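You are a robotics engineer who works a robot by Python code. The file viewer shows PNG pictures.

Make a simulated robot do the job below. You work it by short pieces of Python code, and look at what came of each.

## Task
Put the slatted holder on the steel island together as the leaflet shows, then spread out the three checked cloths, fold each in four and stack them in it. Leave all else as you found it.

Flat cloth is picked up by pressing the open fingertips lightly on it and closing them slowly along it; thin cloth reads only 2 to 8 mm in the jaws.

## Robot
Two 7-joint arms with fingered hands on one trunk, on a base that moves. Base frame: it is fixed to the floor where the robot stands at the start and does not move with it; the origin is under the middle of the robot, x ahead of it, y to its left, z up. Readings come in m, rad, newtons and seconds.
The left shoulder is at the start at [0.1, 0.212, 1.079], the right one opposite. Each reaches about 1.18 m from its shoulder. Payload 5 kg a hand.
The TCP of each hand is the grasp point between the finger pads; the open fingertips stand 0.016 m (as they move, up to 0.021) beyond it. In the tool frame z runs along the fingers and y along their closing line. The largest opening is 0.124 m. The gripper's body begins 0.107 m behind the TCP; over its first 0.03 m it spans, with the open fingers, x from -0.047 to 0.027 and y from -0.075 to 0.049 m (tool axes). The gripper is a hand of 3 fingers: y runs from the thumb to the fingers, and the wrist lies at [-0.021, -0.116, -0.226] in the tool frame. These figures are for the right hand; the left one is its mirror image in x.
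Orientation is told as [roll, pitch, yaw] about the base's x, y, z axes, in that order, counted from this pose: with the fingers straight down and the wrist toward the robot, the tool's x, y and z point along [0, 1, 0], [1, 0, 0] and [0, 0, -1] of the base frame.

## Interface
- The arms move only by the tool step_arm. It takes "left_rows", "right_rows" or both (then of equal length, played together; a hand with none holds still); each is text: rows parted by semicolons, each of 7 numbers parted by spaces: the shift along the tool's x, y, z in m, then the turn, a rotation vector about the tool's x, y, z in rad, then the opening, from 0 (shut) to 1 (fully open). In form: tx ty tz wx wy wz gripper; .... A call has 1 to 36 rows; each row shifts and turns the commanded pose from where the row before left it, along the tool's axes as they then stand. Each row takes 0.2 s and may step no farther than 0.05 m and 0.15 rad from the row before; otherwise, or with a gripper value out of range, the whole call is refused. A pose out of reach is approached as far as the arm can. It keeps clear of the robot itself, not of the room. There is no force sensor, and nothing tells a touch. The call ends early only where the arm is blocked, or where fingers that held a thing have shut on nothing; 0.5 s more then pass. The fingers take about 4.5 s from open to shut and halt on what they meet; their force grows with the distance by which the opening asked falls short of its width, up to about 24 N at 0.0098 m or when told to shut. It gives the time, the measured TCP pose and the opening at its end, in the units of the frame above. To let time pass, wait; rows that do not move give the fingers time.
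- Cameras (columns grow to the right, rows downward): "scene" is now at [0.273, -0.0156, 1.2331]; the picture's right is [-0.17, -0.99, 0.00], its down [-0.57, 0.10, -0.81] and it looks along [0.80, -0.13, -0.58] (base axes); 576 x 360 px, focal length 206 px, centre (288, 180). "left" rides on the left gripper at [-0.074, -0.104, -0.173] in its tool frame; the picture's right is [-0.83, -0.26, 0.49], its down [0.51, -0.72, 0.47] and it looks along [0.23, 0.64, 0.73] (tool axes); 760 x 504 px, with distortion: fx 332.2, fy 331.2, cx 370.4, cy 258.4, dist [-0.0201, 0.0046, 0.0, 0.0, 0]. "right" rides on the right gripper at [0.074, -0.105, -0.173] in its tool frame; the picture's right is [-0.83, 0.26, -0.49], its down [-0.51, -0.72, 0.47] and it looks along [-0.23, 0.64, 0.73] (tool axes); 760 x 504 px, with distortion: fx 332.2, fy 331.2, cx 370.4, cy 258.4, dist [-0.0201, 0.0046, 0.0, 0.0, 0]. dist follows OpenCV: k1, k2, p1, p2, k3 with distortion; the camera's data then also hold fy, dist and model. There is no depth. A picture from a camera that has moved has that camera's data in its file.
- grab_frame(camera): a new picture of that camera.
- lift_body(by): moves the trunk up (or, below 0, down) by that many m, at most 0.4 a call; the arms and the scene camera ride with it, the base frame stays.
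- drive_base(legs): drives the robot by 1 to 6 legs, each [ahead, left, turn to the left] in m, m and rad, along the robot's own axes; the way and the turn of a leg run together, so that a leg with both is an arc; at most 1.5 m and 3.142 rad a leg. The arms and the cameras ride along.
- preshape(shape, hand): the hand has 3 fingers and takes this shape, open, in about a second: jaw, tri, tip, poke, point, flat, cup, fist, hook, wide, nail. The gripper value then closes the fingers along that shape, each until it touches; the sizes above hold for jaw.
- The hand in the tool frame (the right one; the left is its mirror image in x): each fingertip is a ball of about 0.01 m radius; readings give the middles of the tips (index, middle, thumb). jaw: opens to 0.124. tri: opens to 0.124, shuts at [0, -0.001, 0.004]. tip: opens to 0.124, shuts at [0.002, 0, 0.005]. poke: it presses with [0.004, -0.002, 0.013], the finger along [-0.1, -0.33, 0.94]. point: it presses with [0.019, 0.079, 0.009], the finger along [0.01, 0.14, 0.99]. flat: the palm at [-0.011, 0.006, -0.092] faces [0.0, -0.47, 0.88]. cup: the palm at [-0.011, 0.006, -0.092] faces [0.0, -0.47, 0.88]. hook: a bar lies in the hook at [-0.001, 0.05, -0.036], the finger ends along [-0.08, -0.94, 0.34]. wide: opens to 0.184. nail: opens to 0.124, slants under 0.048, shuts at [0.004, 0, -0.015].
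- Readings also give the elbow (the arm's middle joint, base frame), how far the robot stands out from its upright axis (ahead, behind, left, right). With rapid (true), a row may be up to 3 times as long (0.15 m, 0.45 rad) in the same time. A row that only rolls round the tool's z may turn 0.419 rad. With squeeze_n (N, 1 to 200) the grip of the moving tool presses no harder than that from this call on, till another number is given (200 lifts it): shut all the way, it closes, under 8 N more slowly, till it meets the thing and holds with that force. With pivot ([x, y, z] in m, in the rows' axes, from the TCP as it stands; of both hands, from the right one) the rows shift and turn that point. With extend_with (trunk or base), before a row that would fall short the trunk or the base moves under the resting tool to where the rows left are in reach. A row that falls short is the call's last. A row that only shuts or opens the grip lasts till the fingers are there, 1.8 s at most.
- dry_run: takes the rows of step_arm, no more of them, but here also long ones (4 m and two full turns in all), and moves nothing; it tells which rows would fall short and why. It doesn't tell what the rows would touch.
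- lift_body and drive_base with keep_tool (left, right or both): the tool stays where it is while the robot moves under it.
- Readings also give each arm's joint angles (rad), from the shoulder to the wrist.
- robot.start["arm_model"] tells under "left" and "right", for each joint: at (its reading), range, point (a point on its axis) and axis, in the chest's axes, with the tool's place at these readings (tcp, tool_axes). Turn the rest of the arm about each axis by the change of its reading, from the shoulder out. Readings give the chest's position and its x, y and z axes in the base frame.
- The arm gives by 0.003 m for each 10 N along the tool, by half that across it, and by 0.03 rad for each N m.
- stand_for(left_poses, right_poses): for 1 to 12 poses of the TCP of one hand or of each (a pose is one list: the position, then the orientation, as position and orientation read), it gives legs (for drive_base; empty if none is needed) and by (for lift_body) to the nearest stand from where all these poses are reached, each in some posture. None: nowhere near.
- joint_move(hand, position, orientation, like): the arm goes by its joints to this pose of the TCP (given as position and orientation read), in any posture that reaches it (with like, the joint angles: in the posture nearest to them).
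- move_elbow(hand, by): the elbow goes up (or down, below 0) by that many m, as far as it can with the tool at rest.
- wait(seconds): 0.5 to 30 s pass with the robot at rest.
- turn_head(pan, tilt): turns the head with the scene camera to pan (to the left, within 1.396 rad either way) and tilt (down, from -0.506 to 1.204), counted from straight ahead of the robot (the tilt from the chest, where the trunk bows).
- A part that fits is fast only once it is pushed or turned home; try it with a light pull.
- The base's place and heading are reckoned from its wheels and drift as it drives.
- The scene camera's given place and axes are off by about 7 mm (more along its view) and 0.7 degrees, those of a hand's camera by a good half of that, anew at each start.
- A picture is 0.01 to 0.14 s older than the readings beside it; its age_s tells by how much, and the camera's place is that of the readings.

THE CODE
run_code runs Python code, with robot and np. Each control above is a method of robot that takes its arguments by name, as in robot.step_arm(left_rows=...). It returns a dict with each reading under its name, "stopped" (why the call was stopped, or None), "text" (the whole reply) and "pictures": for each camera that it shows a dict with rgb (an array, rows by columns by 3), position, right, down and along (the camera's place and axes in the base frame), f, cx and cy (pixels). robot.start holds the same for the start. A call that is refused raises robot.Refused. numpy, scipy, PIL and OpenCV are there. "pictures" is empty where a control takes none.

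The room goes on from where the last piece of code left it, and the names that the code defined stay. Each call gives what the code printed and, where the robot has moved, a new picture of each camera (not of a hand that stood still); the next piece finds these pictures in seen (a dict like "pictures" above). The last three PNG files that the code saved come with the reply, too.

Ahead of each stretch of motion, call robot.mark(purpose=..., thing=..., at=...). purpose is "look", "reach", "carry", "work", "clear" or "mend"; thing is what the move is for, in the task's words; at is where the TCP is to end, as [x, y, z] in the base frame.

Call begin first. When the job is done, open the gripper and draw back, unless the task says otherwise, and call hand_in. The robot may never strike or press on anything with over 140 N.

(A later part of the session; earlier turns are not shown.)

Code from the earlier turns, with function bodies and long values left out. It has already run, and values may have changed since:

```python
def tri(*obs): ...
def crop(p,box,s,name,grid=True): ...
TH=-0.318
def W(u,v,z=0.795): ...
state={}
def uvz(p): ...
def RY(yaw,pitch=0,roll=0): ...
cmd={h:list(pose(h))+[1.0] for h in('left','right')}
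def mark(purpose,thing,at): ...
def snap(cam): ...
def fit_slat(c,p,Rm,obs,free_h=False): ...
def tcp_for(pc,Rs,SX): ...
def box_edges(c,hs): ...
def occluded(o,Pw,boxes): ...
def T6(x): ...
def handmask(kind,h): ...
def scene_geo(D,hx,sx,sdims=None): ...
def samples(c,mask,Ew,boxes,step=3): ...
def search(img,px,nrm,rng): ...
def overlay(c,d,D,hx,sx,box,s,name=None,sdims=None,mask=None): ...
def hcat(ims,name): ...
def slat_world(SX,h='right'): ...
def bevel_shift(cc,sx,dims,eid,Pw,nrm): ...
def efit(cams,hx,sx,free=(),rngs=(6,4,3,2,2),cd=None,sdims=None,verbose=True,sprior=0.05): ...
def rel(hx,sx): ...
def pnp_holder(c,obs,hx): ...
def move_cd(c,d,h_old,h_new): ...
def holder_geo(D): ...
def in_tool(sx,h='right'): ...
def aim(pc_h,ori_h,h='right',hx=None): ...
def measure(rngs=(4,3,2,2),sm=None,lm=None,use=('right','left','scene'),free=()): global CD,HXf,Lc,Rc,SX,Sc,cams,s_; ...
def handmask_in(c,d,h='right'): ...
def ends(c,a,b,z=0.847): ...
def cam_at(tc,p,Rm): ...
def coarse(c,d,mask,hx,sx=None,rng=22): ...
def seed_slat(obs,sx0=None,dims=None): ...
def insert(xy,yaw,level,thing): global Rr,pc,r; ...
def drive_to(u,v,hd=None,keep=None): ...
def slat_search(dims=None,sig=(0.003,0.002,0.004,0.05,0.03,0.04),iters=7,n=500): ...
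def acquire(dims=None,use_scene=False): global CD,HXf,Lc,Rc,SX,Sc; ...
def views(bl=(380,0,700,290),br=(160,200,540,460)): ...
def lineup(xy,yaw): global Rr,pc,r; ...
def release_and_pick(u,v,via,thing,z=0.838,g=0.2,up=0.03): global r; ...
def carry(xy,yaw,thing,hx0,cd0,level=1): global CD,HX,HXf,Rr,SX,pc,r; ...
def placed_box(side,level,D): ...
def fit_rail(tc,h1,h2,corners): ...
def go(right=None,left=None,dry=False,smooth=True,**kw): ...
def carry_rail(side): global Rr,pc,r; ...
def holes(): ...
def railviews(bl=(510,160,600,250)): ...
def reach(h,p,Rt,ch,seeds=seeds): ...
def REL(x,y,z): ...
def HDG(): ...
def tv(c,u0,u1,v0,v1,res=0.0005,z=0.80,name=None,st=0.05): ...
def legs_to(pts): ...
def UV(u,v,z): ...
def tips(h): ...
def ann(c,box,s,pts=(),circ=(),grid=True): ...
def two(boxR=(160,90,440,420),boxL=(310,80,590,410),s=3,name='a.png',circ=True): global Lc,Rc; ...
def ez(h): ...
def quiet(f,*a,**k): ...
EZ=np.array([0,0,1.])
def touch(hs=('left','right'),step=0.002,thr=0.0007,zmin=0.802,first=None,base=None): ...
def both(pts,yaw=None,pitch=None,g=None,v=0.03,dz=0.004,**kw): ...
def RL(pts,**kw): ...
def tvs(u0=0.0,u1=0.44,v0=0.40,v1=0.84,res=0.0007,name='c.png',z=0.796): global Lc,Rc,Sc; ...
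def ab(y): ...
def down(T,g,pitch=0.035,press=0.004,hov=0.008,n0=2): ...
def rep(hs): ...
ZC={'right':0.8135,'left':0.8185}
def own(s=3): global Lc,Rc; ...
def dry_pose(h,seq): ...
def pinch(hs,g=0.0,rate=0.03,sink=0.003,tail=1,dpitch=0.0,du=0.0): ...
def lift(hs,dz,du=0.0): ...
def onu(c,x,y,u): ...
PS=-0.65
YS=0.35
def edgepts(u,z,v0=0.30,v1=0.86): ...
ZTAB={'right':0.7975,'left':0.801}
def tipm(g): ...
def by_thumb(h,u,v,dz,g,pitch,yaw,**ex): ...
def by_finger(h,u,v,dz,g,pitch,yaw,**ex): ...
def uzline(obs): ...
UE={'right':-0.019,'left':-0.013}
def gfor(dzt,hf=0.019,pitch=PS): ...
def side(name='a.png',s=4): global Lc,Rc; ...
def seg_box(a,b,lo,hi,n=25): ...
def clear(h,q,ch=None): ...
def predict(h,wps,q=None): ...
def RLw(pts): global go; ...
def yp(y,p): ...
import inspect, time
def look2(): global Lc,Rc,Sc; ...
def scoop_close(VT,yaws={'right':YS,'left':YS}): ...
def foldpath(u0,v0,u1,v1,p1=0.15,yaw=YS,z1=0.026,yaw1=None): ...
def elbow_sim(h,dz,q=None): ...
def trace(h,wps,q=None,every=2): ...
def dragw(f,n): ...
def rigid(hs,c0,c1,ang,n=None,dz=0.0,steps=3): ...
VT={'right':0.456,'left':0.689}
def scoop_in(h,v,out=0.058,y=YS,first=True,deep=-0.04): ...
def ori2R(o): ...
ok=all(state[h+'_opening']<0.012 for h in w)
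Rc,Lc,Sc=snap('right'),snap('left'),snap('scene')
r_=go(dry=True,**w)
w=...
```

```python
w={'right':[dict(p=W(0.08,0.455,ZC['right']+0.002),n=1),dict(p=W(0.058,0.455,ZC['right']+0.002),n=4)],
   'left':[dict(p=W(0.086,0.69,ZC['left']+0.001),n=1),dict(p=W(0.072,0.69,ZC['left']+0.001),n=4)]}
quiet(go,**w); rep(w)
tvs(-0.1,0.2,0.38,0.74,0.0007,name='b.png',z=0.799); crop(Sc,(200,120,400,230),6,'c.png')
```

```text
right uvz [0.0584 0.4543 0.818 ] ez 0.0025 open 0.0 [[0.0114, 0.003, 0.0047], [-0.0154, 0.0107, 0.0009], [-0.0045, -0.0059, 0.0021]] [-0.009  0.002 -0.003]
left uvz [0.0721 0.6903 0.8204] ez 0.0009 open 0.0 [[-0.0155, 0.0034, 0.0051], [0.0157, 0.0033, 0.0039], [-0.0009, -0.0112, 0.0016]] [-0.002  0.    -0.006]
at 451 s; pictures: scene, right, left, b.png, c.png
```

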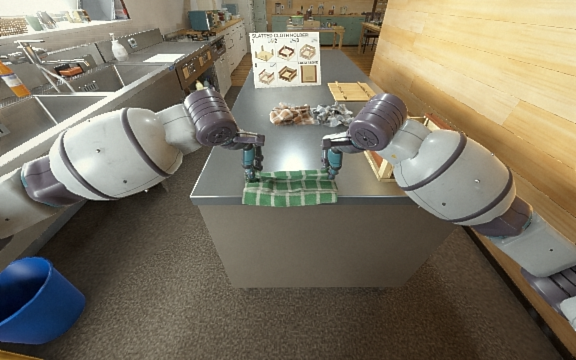

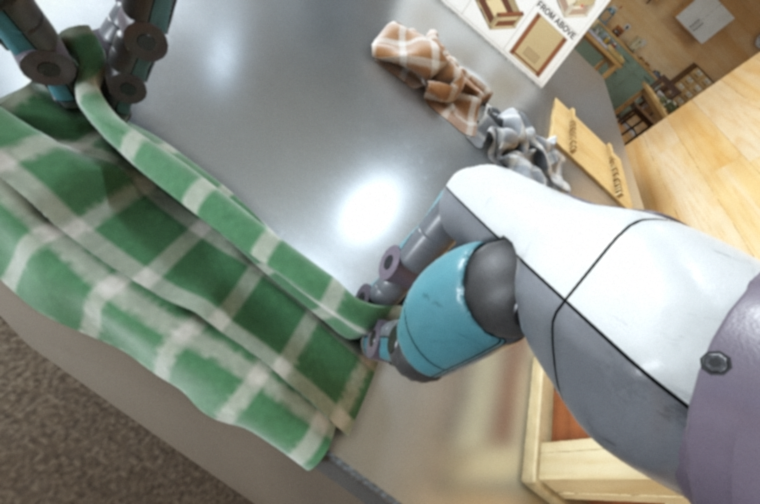

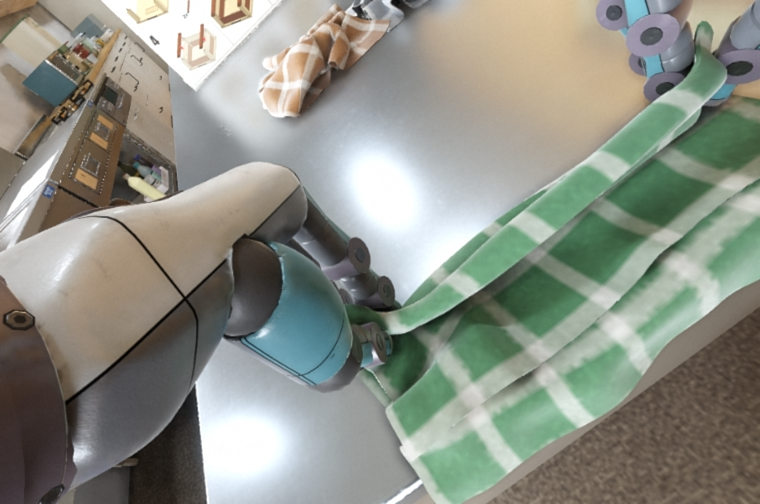

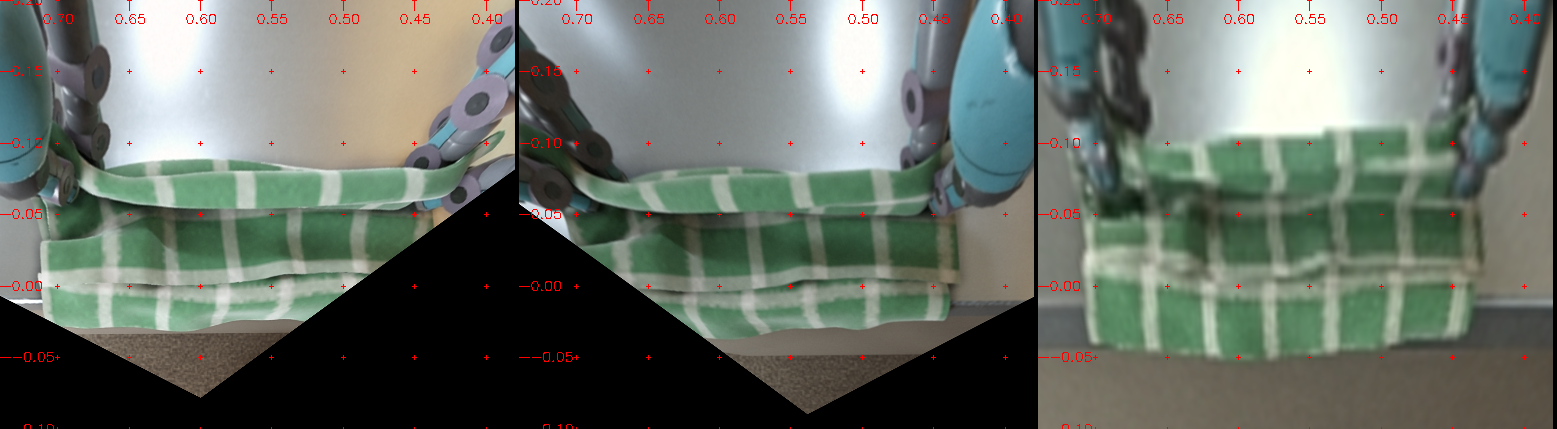

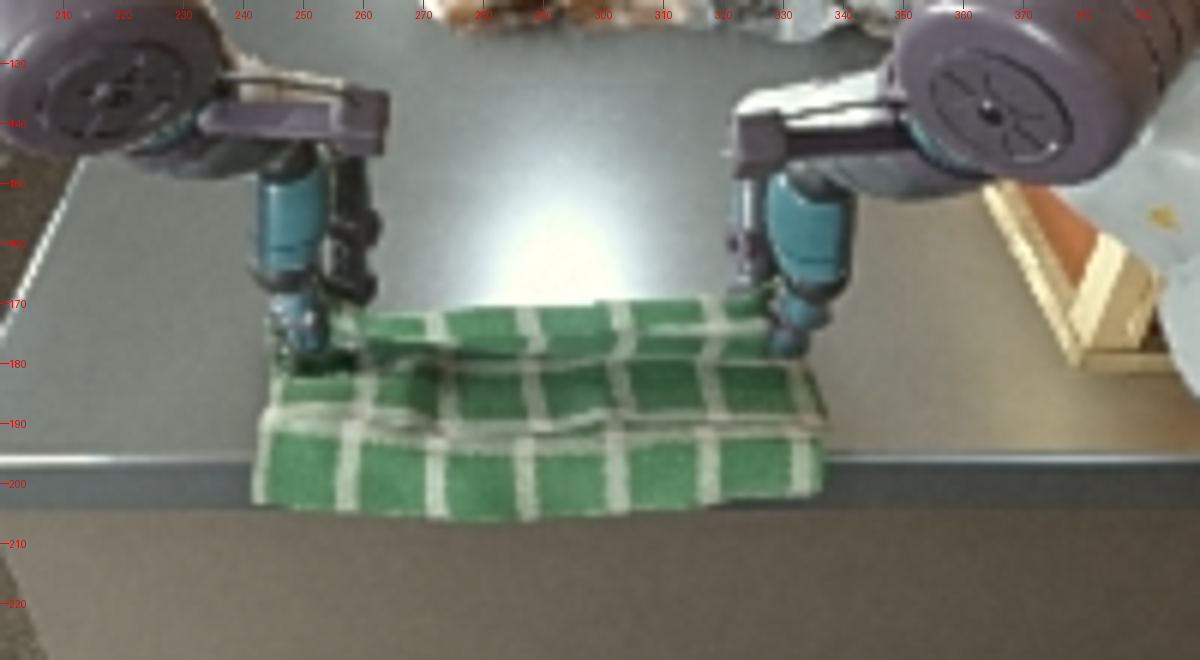

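```python
w={}
for h,v in(('right',0.455),('left',0.69)):
    s=1 if h=='right' else -1; p=uvz(cmd[h][0])
    w[h]=[dict(p=W(p[0]+0.005,v,ZTAB[h]+0.031),n=2),dict(g=0.14,n=1),dict(p=W(p[0]+0.008,v,ZTAB[h]+0.04),g=0.27,n=3),dict(p=W(p[0]+0.004,v,ZTAB[h]+0.072),g=0.38,n=3),by_thumb(h,UE[h]-0.05,v-s*0.012,0.035,0.58,-0.3,YS,n=5)]
r_=go(dry=True,smooth=False,**w)
mark('clear','green checked cloth',w['right'][-1]['p'])
quiet(go,smooth=False,**w); rep(w)
tvs(-0.1,0.2,0.38,0.74,0.0007,name='b.png',z=0.799); crop(Sc,(200,120,400,230),6,'c.png')
```

```text
14 every row is in reach
right uvz [-0.019   0.4558  0.8486] ez -0.0004 open 0.0698 [[0.008, 0.0451, 0.0047], [-0.015, 0.0449, 0.005], [-0.0006, -0.0461, 0.0042]] [ 0.      0.0041 -0.0067]
left uvz [-0.0221  0.6884  0.852 ] ez -0.0005 open 0.0701 [[-0.009, 0.0447, 0.0051], [0.0159, 0.0454, 0.0046], [0.0004, -0.0467, 0.0047]] [ 0.001   0.0071 -0.0067]
at 456 s; pictures: scene, right, left, b.png, c.png
```

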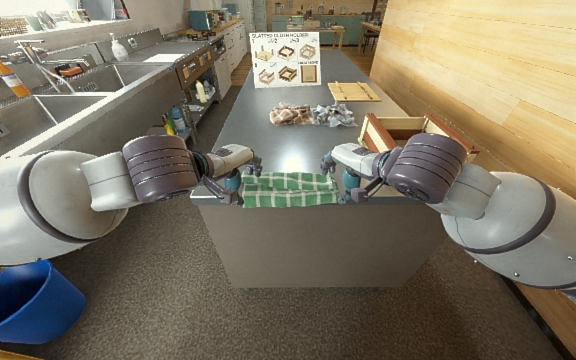

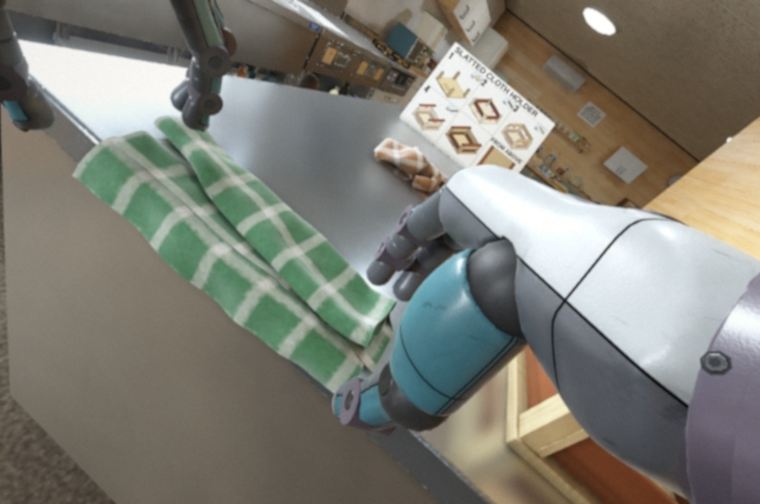

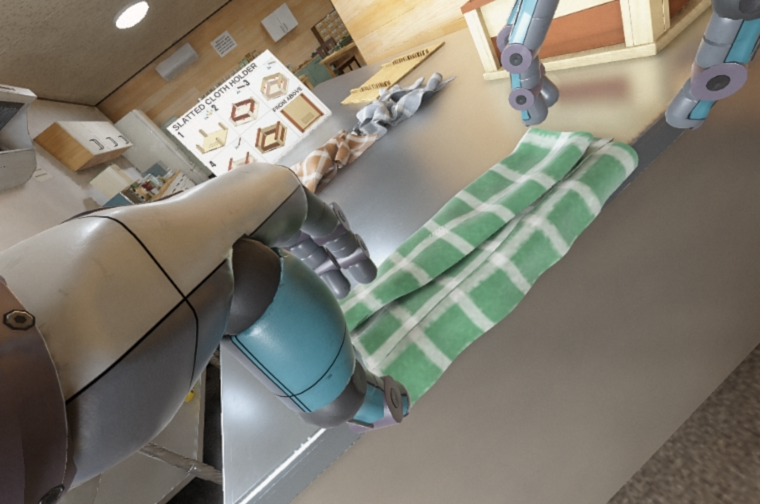

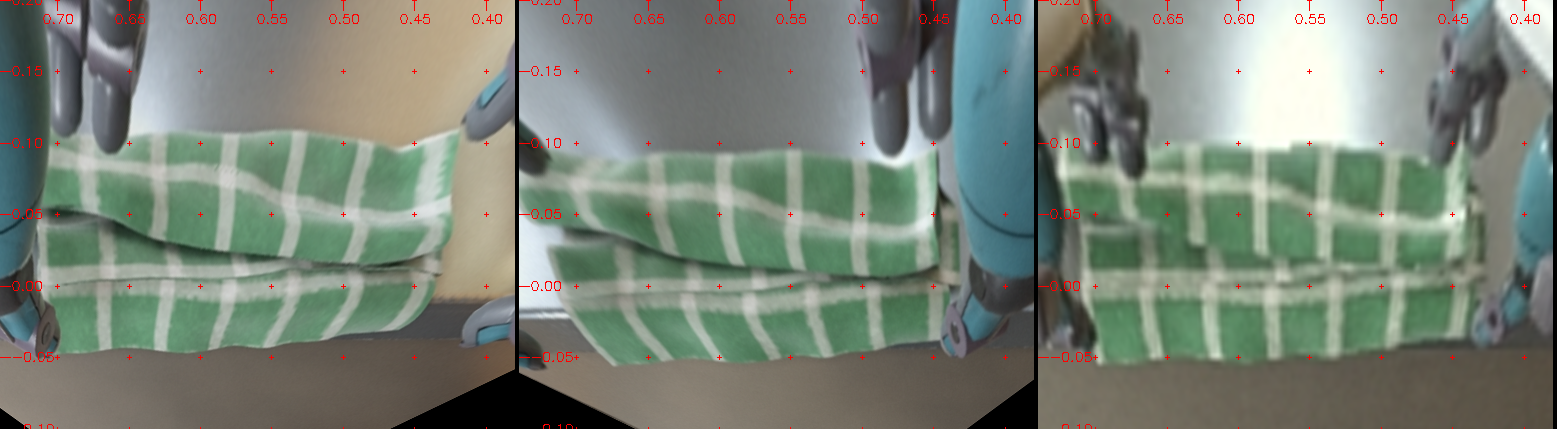

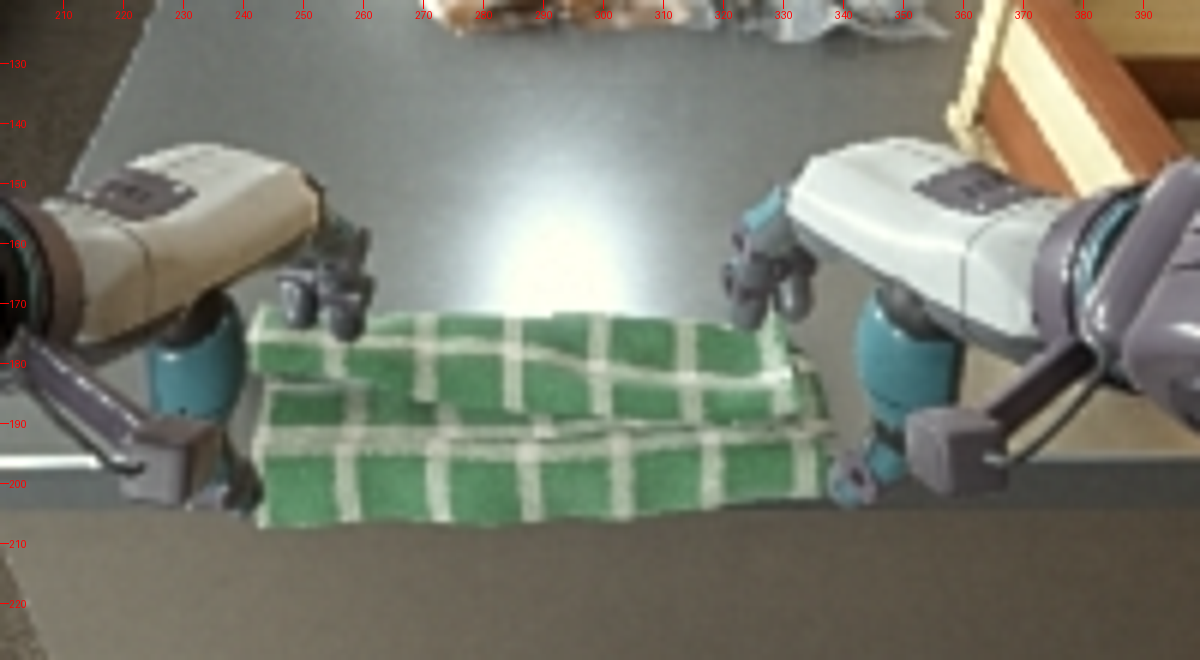

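```python
P,e=tri((Rc,73,176),(Sc,242.5,207)); print('left corner',uvz(P),e)
P,e=tri((Lc,637,168),(Sc,336.5,202)); print('right corner',uvz(P),e)
hcat([ann(Rc,(50,100,250,300),4),ann(Lc,(490,110,690,310),4)],'a.png')
```

```text
left corner [-0.0329  0.7057  0.7718] [0.0031, 0.0031]
right corner [-0.0069  0.4309  0.7688] [0.0, 0.0]
at 456 s; pictures: a.png
```

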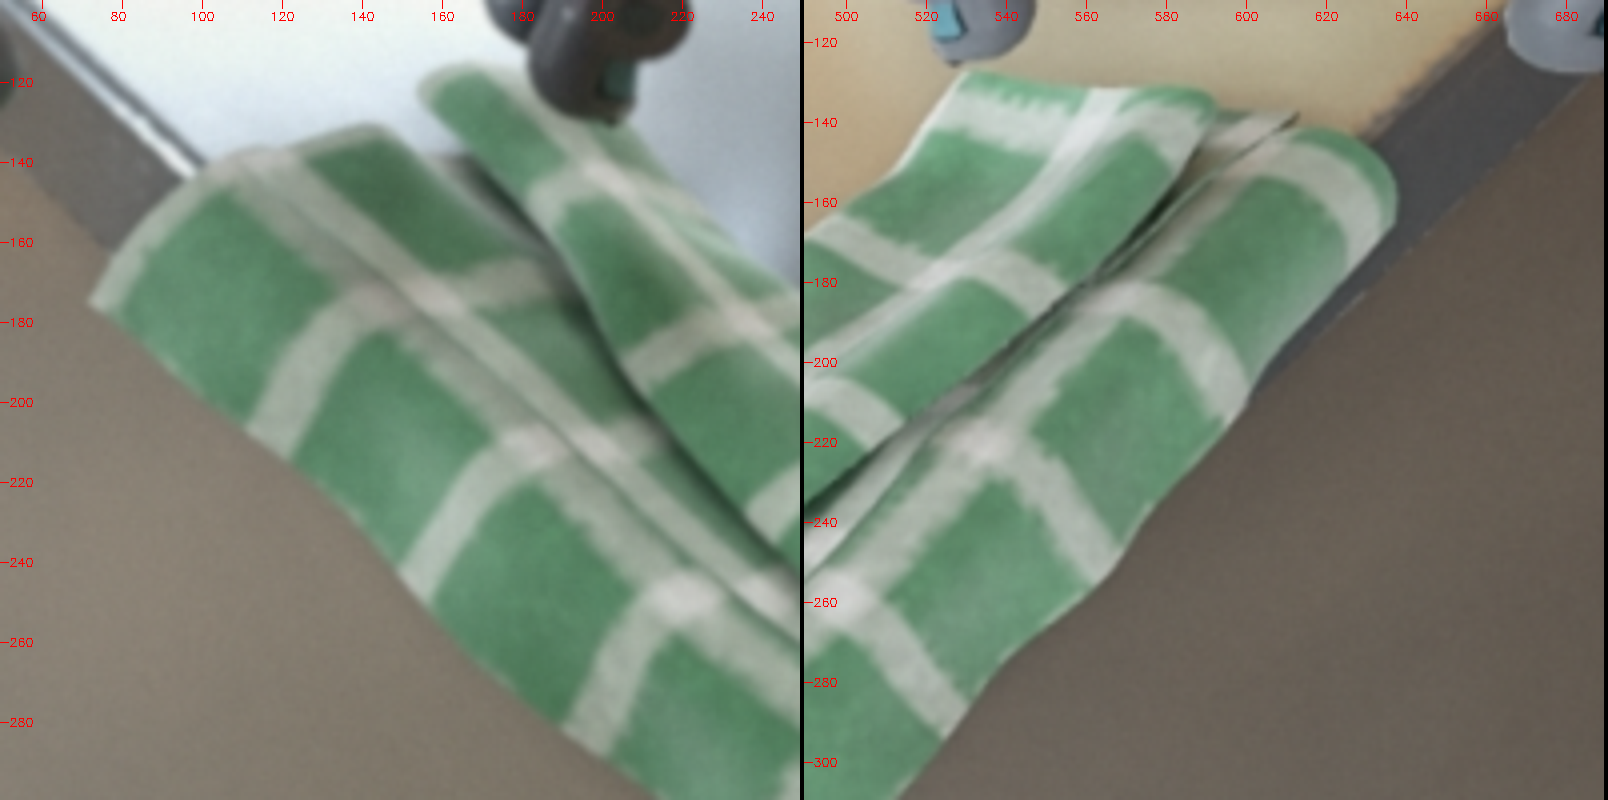

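```python
VT={'right':0.453,'left':0.686}
w={}
for h in VT:
    ue=UE[h]; s=1 if h=='right' else -1; v=VT[h]; g1=gfor(-0.043,0.033)
    w[h]=[by_thumb(h,ue-0.05,v-s*0.012,-0.038,g1,PS,YS,n=6),by_thumb(h,ue-0.0115,v,-0.043,g1,PS,YS,n=4)]+[by_thumb(h,ue-0.011,v,dz,gfor(dz,0.033),PS,YS,n=3) for dz in(-0.028,-0.016)]
r_=go(dry=True,smooth=False,**w)
if 'every row' in r_['text']:
    mark('mend','green checked cloth',w['right'][-1]['p'])
    quiet(go,smooth=False,**w); rep(w); look2()
```

```text
16 every row is in reach
right uvz [0.0095 0.4616 0.8084] ez -0.0009 open 0.0848 [[0.0089, 0.0415, 0.0048], [-0.0152, 0.0434, 0.0046], [-0.0003, -0.062, 0.0037]] [ 0.001   0.0039 -0.0104]
left uvz [0.0067 0.6776 0.8115] ez -0.0013 open 0.0688 [[-0.0077, 0.0444, 0.0048], [0.0155, 0.0423, 0.0051], [-0.0002, -0.0448, 0.0036]] [ 0.003  0.008 -0.004]
right [array([0.04  , 0.4827, 0.8296]), array([0.0498, 0.4607, 0.831 ]), array([-0.0344,  0.4446,  0.768 ])]
left [array([0.0402, 0.6574, 0.8344]), array([0.0465, 0.6797, 0.833 ]), array([-0.025 ,  0.6887,  0.7816])]
at 460 s; pictures: scene, right, left, a.png, b.png, c.png
```

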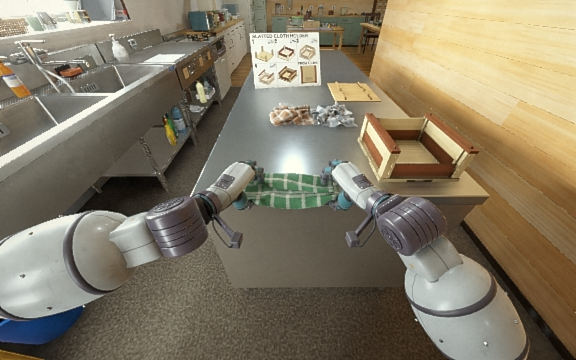

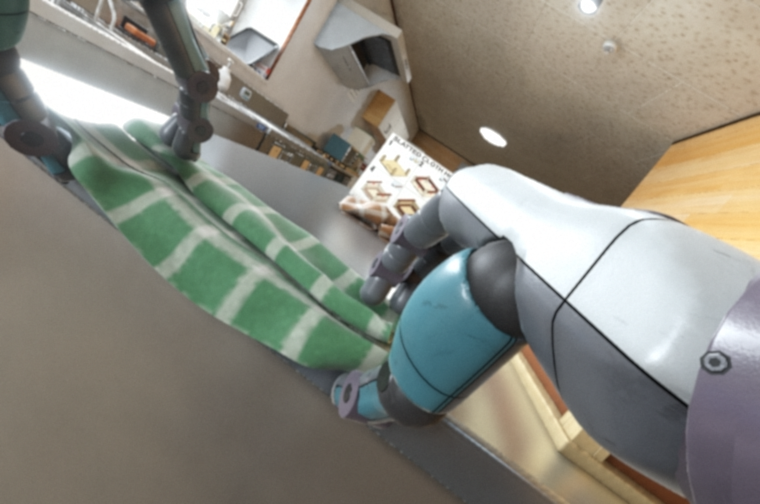

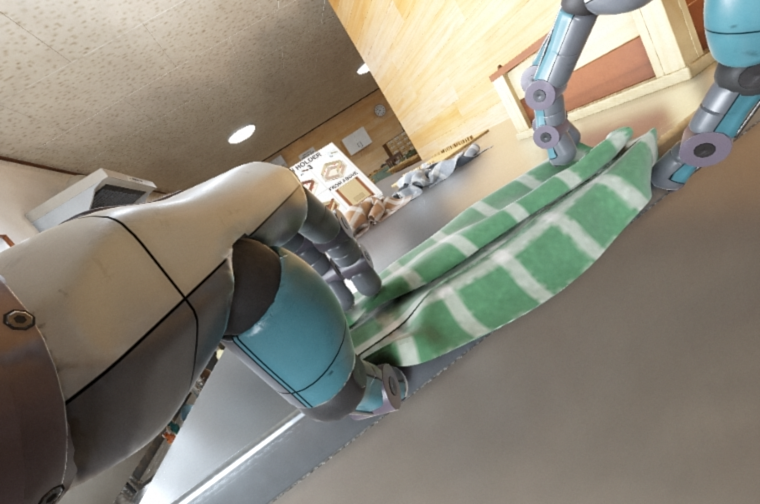

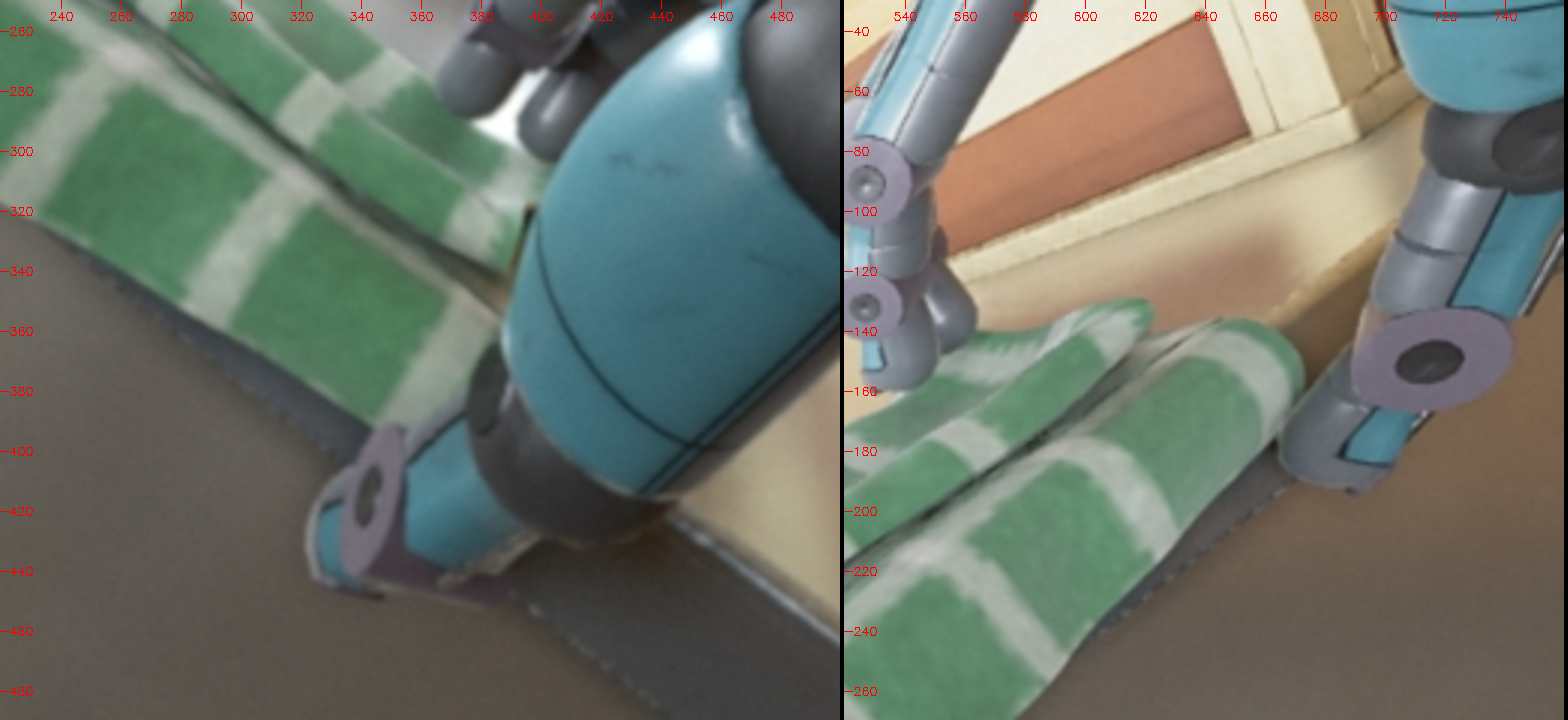

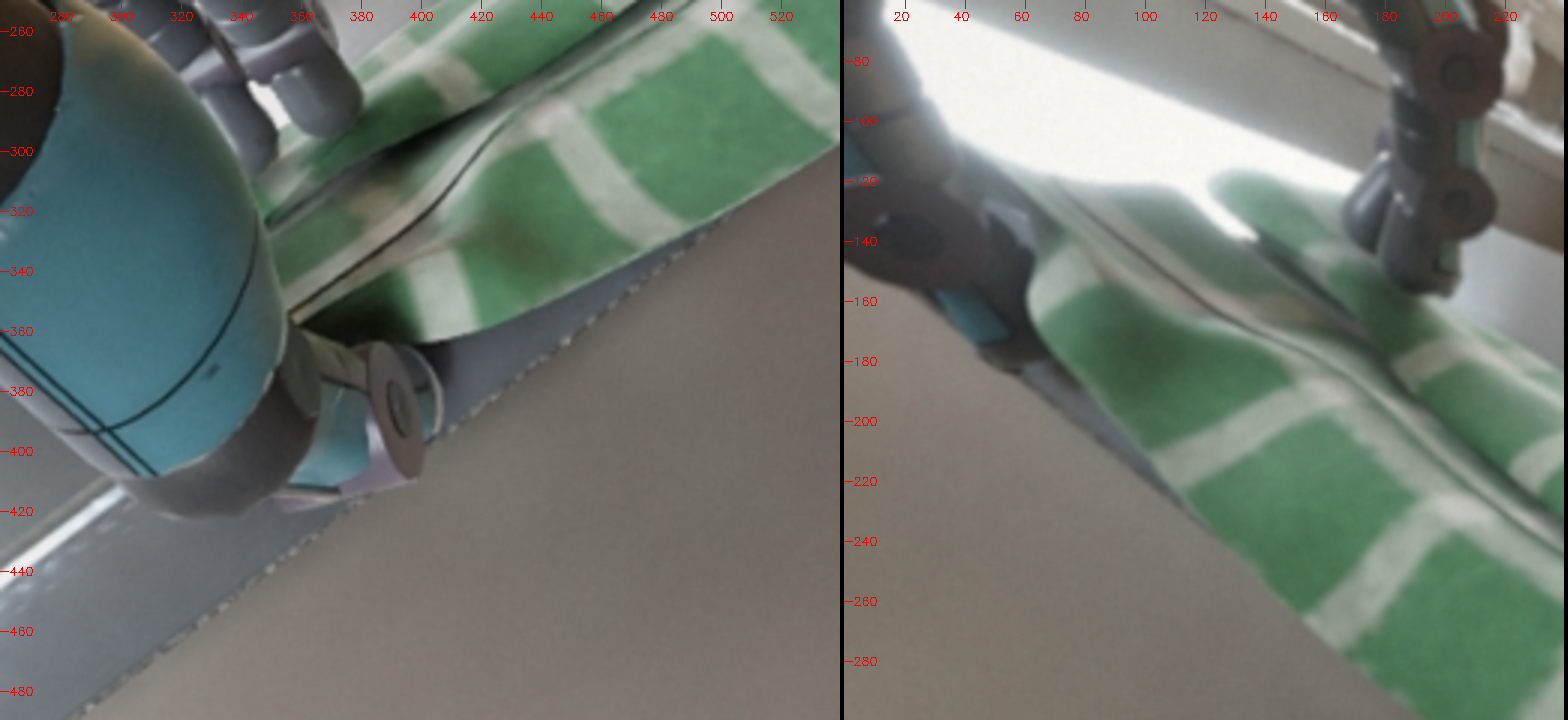

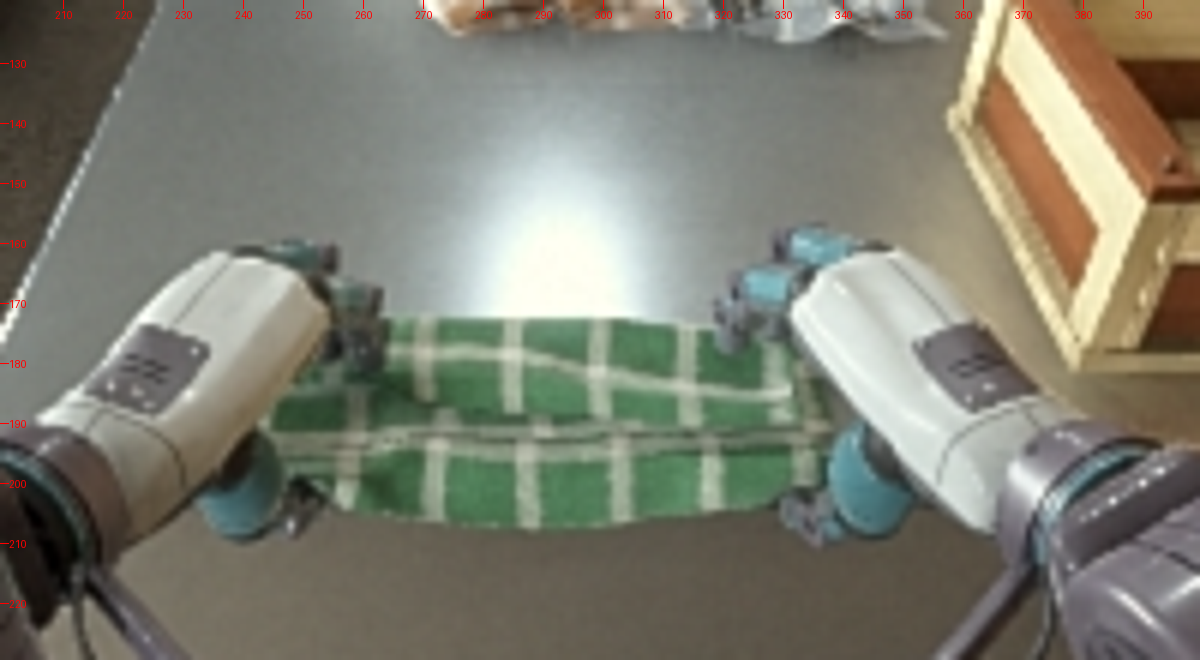

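```python
look2()
```

```text
right [array([0.04  , 0.4827, 0.8296]), array([0.0498, 0.4607, 0.831 ]), array([-0.0344,  0.4446,  0.768 ])]
left [array([0.0402, 0.6574, 0.8344]), array([0.0465, 0.6797, 0.833 ]), array([-0.025 ,  0.6887,  0.7816])]
at 461 s; pictures: a.png, b.png, c.png
```

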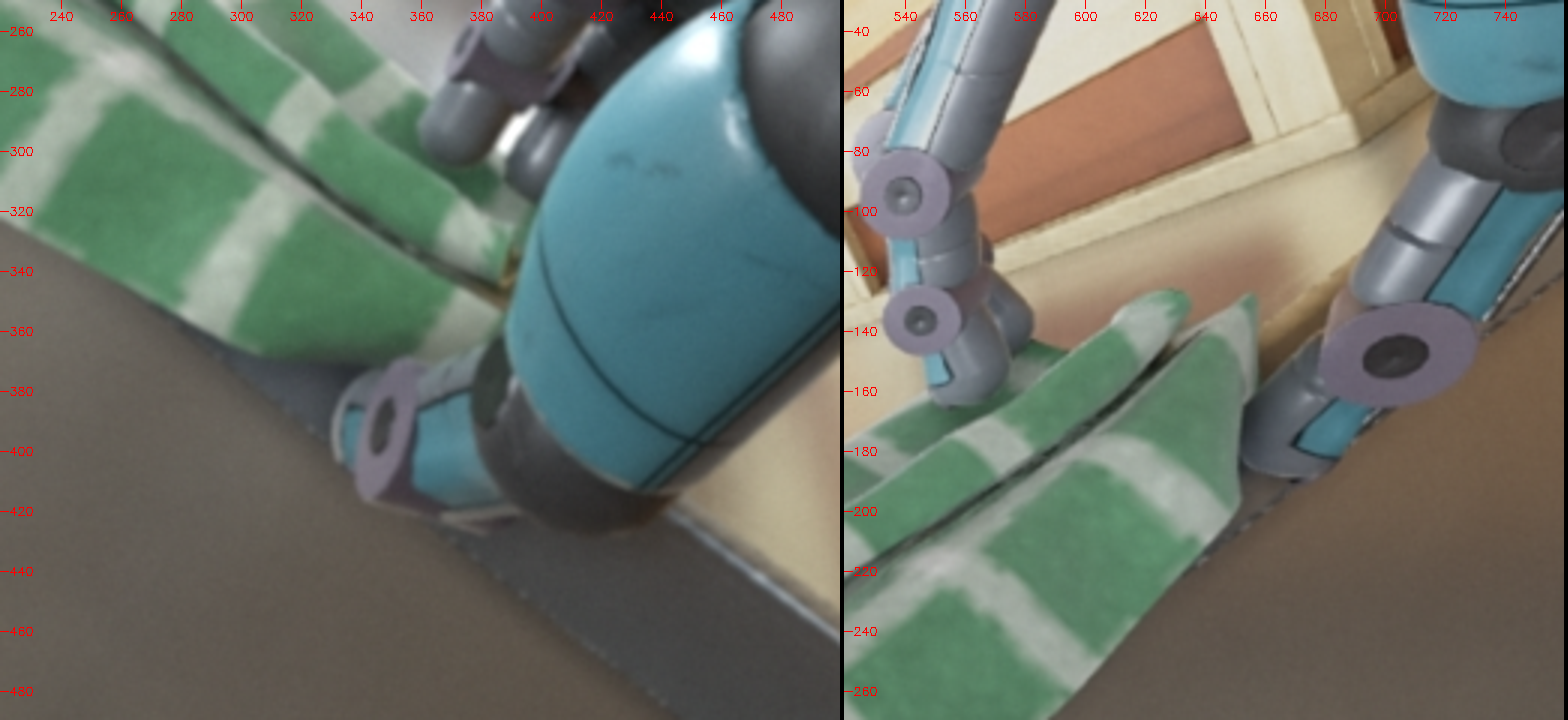

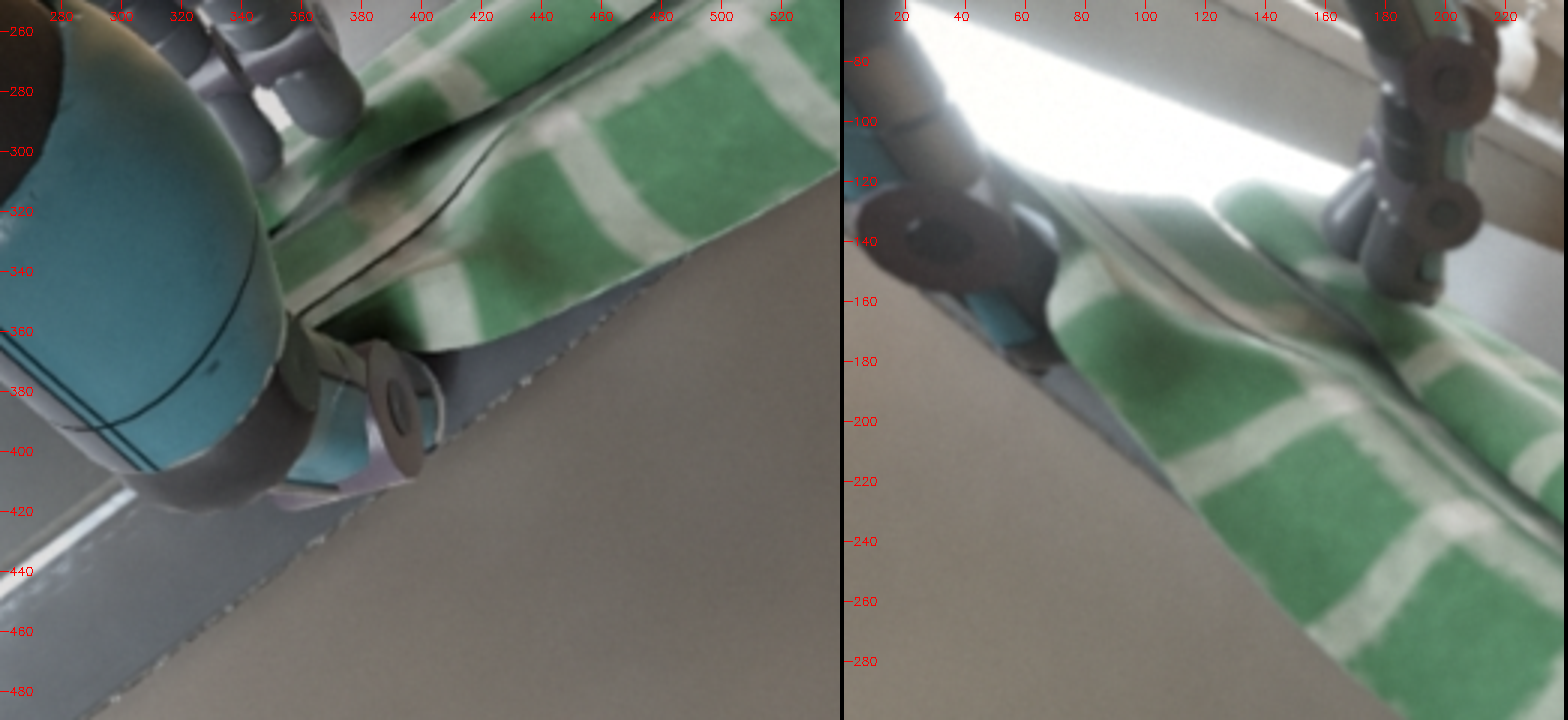

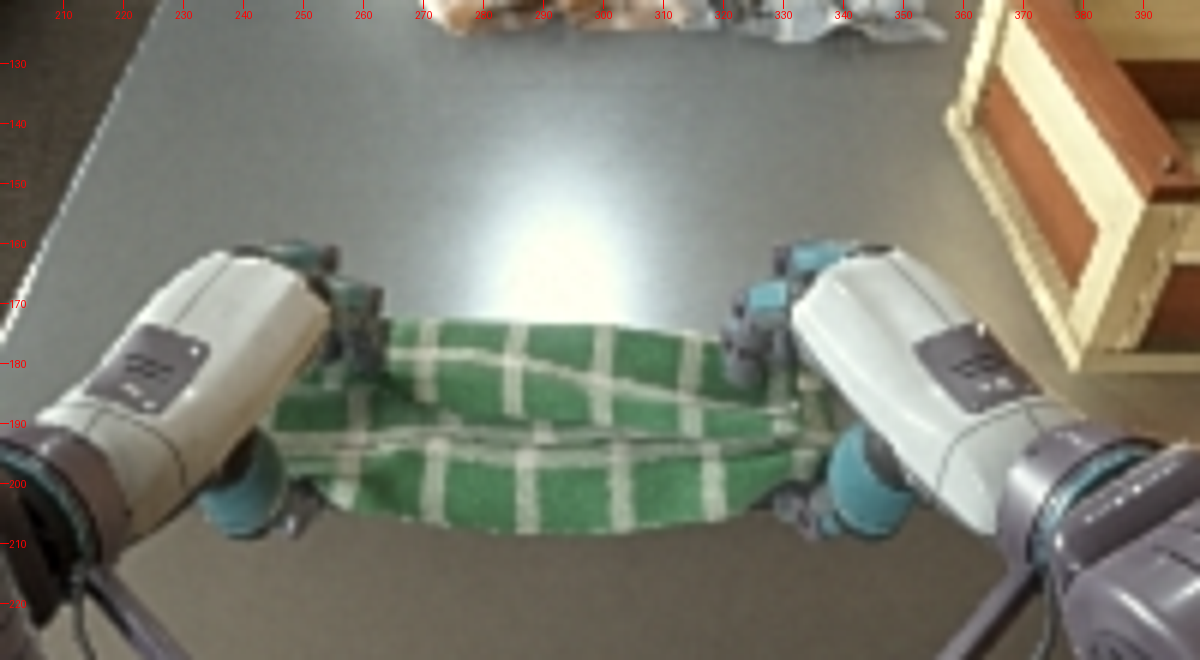

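```python
hcat([ann(Lc,(600,110,720,230),8),ann(Rc,(290,290,410,410),8)],'a.png')
hcat([ann(Rc,(20,90,160,210),8),ann(Lc,(340,280,450,400),8)],'b.png')
```

```text
at 461 s; pictures: a.png
```

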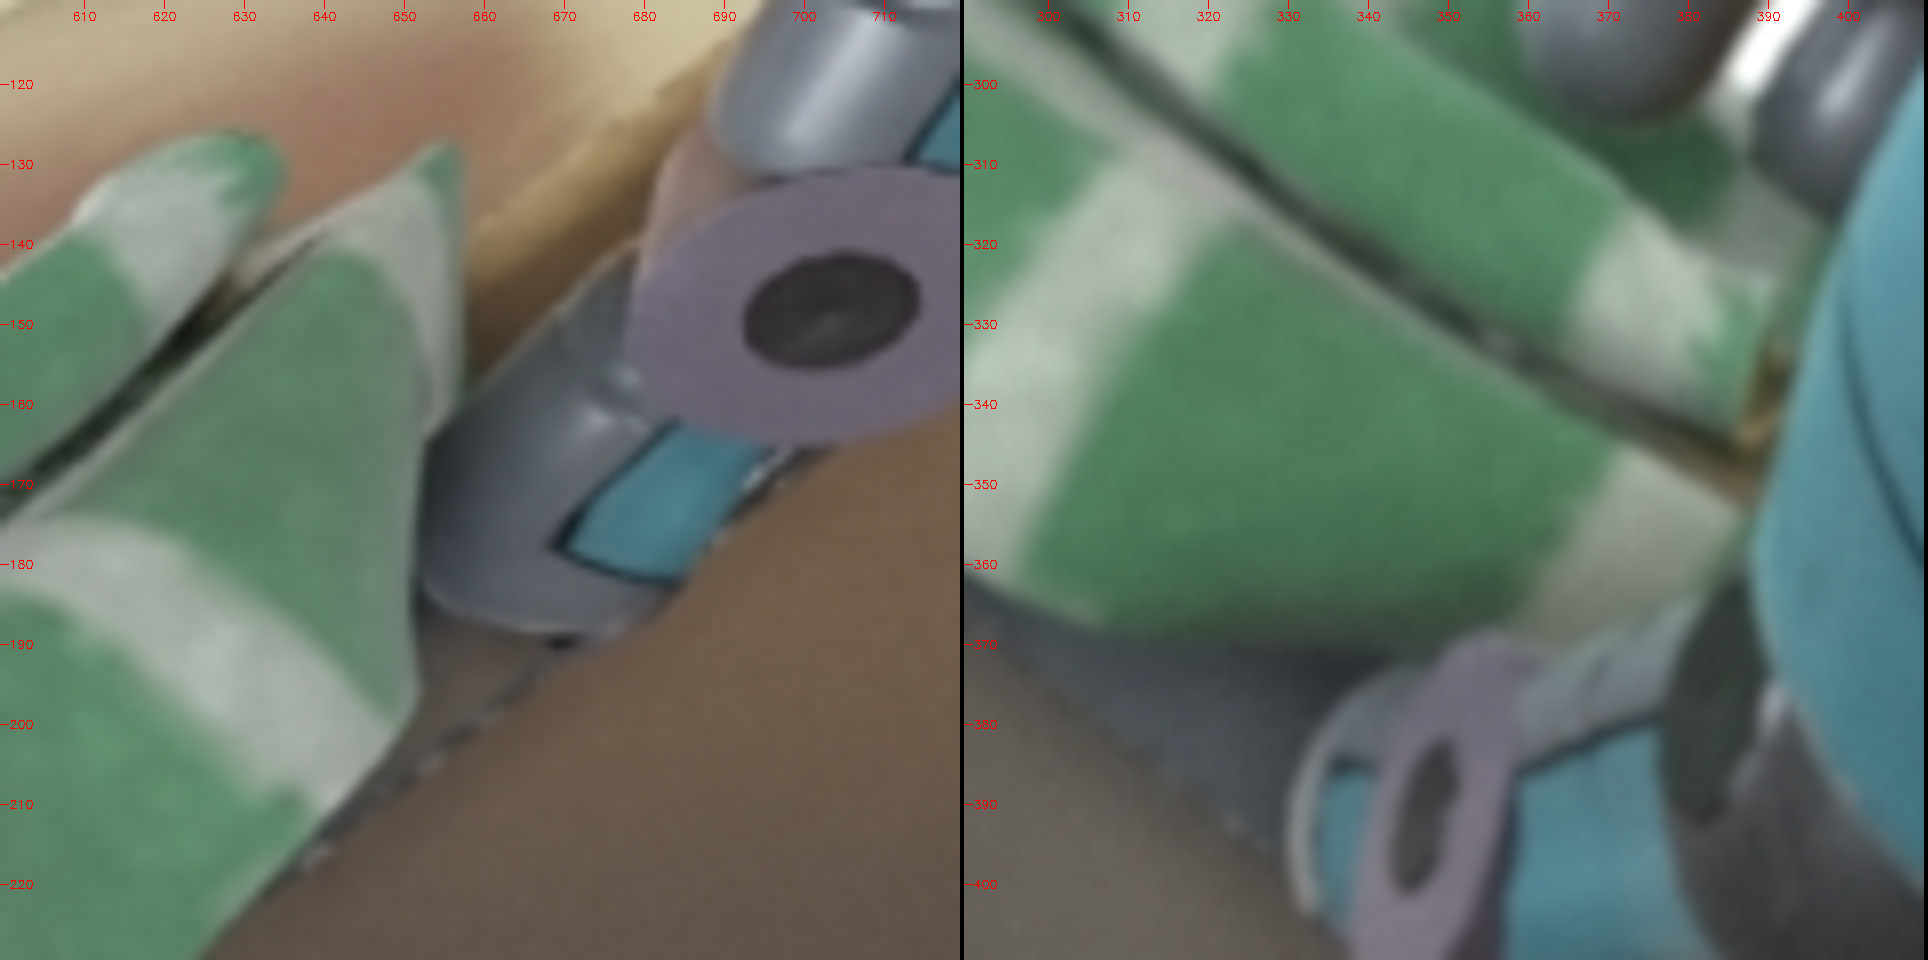

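```python
w={}
for h,du,dz in(('right',0.026,-0.010),('left',0.016,-0.004)):
    ue=UE[h]; v=VT[h]
    w[h]=[by_thumb(h,ue-0.0135,v,-0.015,gfor(-0.015,0.04,-0.7),-0.7,YS,n=2),by_thumb(h,ue-du,v,dz,gfor(dz,0.042,-0.72),-0.72,YS,n=4)]
r_=go(dry=True,smooth=False,**w)
if 'every row' in r_['text']:
    quiet(go,smooth=False,**w); rep(w); time.sleep(0.4); look2()
```

```text
6 every row is in reach
right uvz [-0.0088  0.4607  0.8162] ez -0.0005 open 0.0611 [[0.0098, 0.0407, 0.0046], [-0.0156, 0.041, 0.0052], [0.0006, -0.0412, 0.0039]] [-0.001   0.0053 -0.006 ]
left uvz [-0.0042  0.6798  0.8232] ez -0.0000 open 0.0513 [[-0.0079, 0.0351, 0.0048], [0.0161, 0.0359, 0.0051], [0.0003, -0.0356, 0.0044]] [ 0.003   0.0063 -0.0038]
right [array([0.0193, 0.4816, 0.8396]), array([0.0288, 0.458 , 0.8394]), array([-0.0356,  0.4513,  0.7861])]
left [array([0.021 , 0.6623, 0.8426]), array([0.0298, 0.6846, 0.843 ]), array([-0.0267,  0.6881,  0.7965])]
at 463 s; pictures: scene, right, left, a.png, b.png, c.png
```

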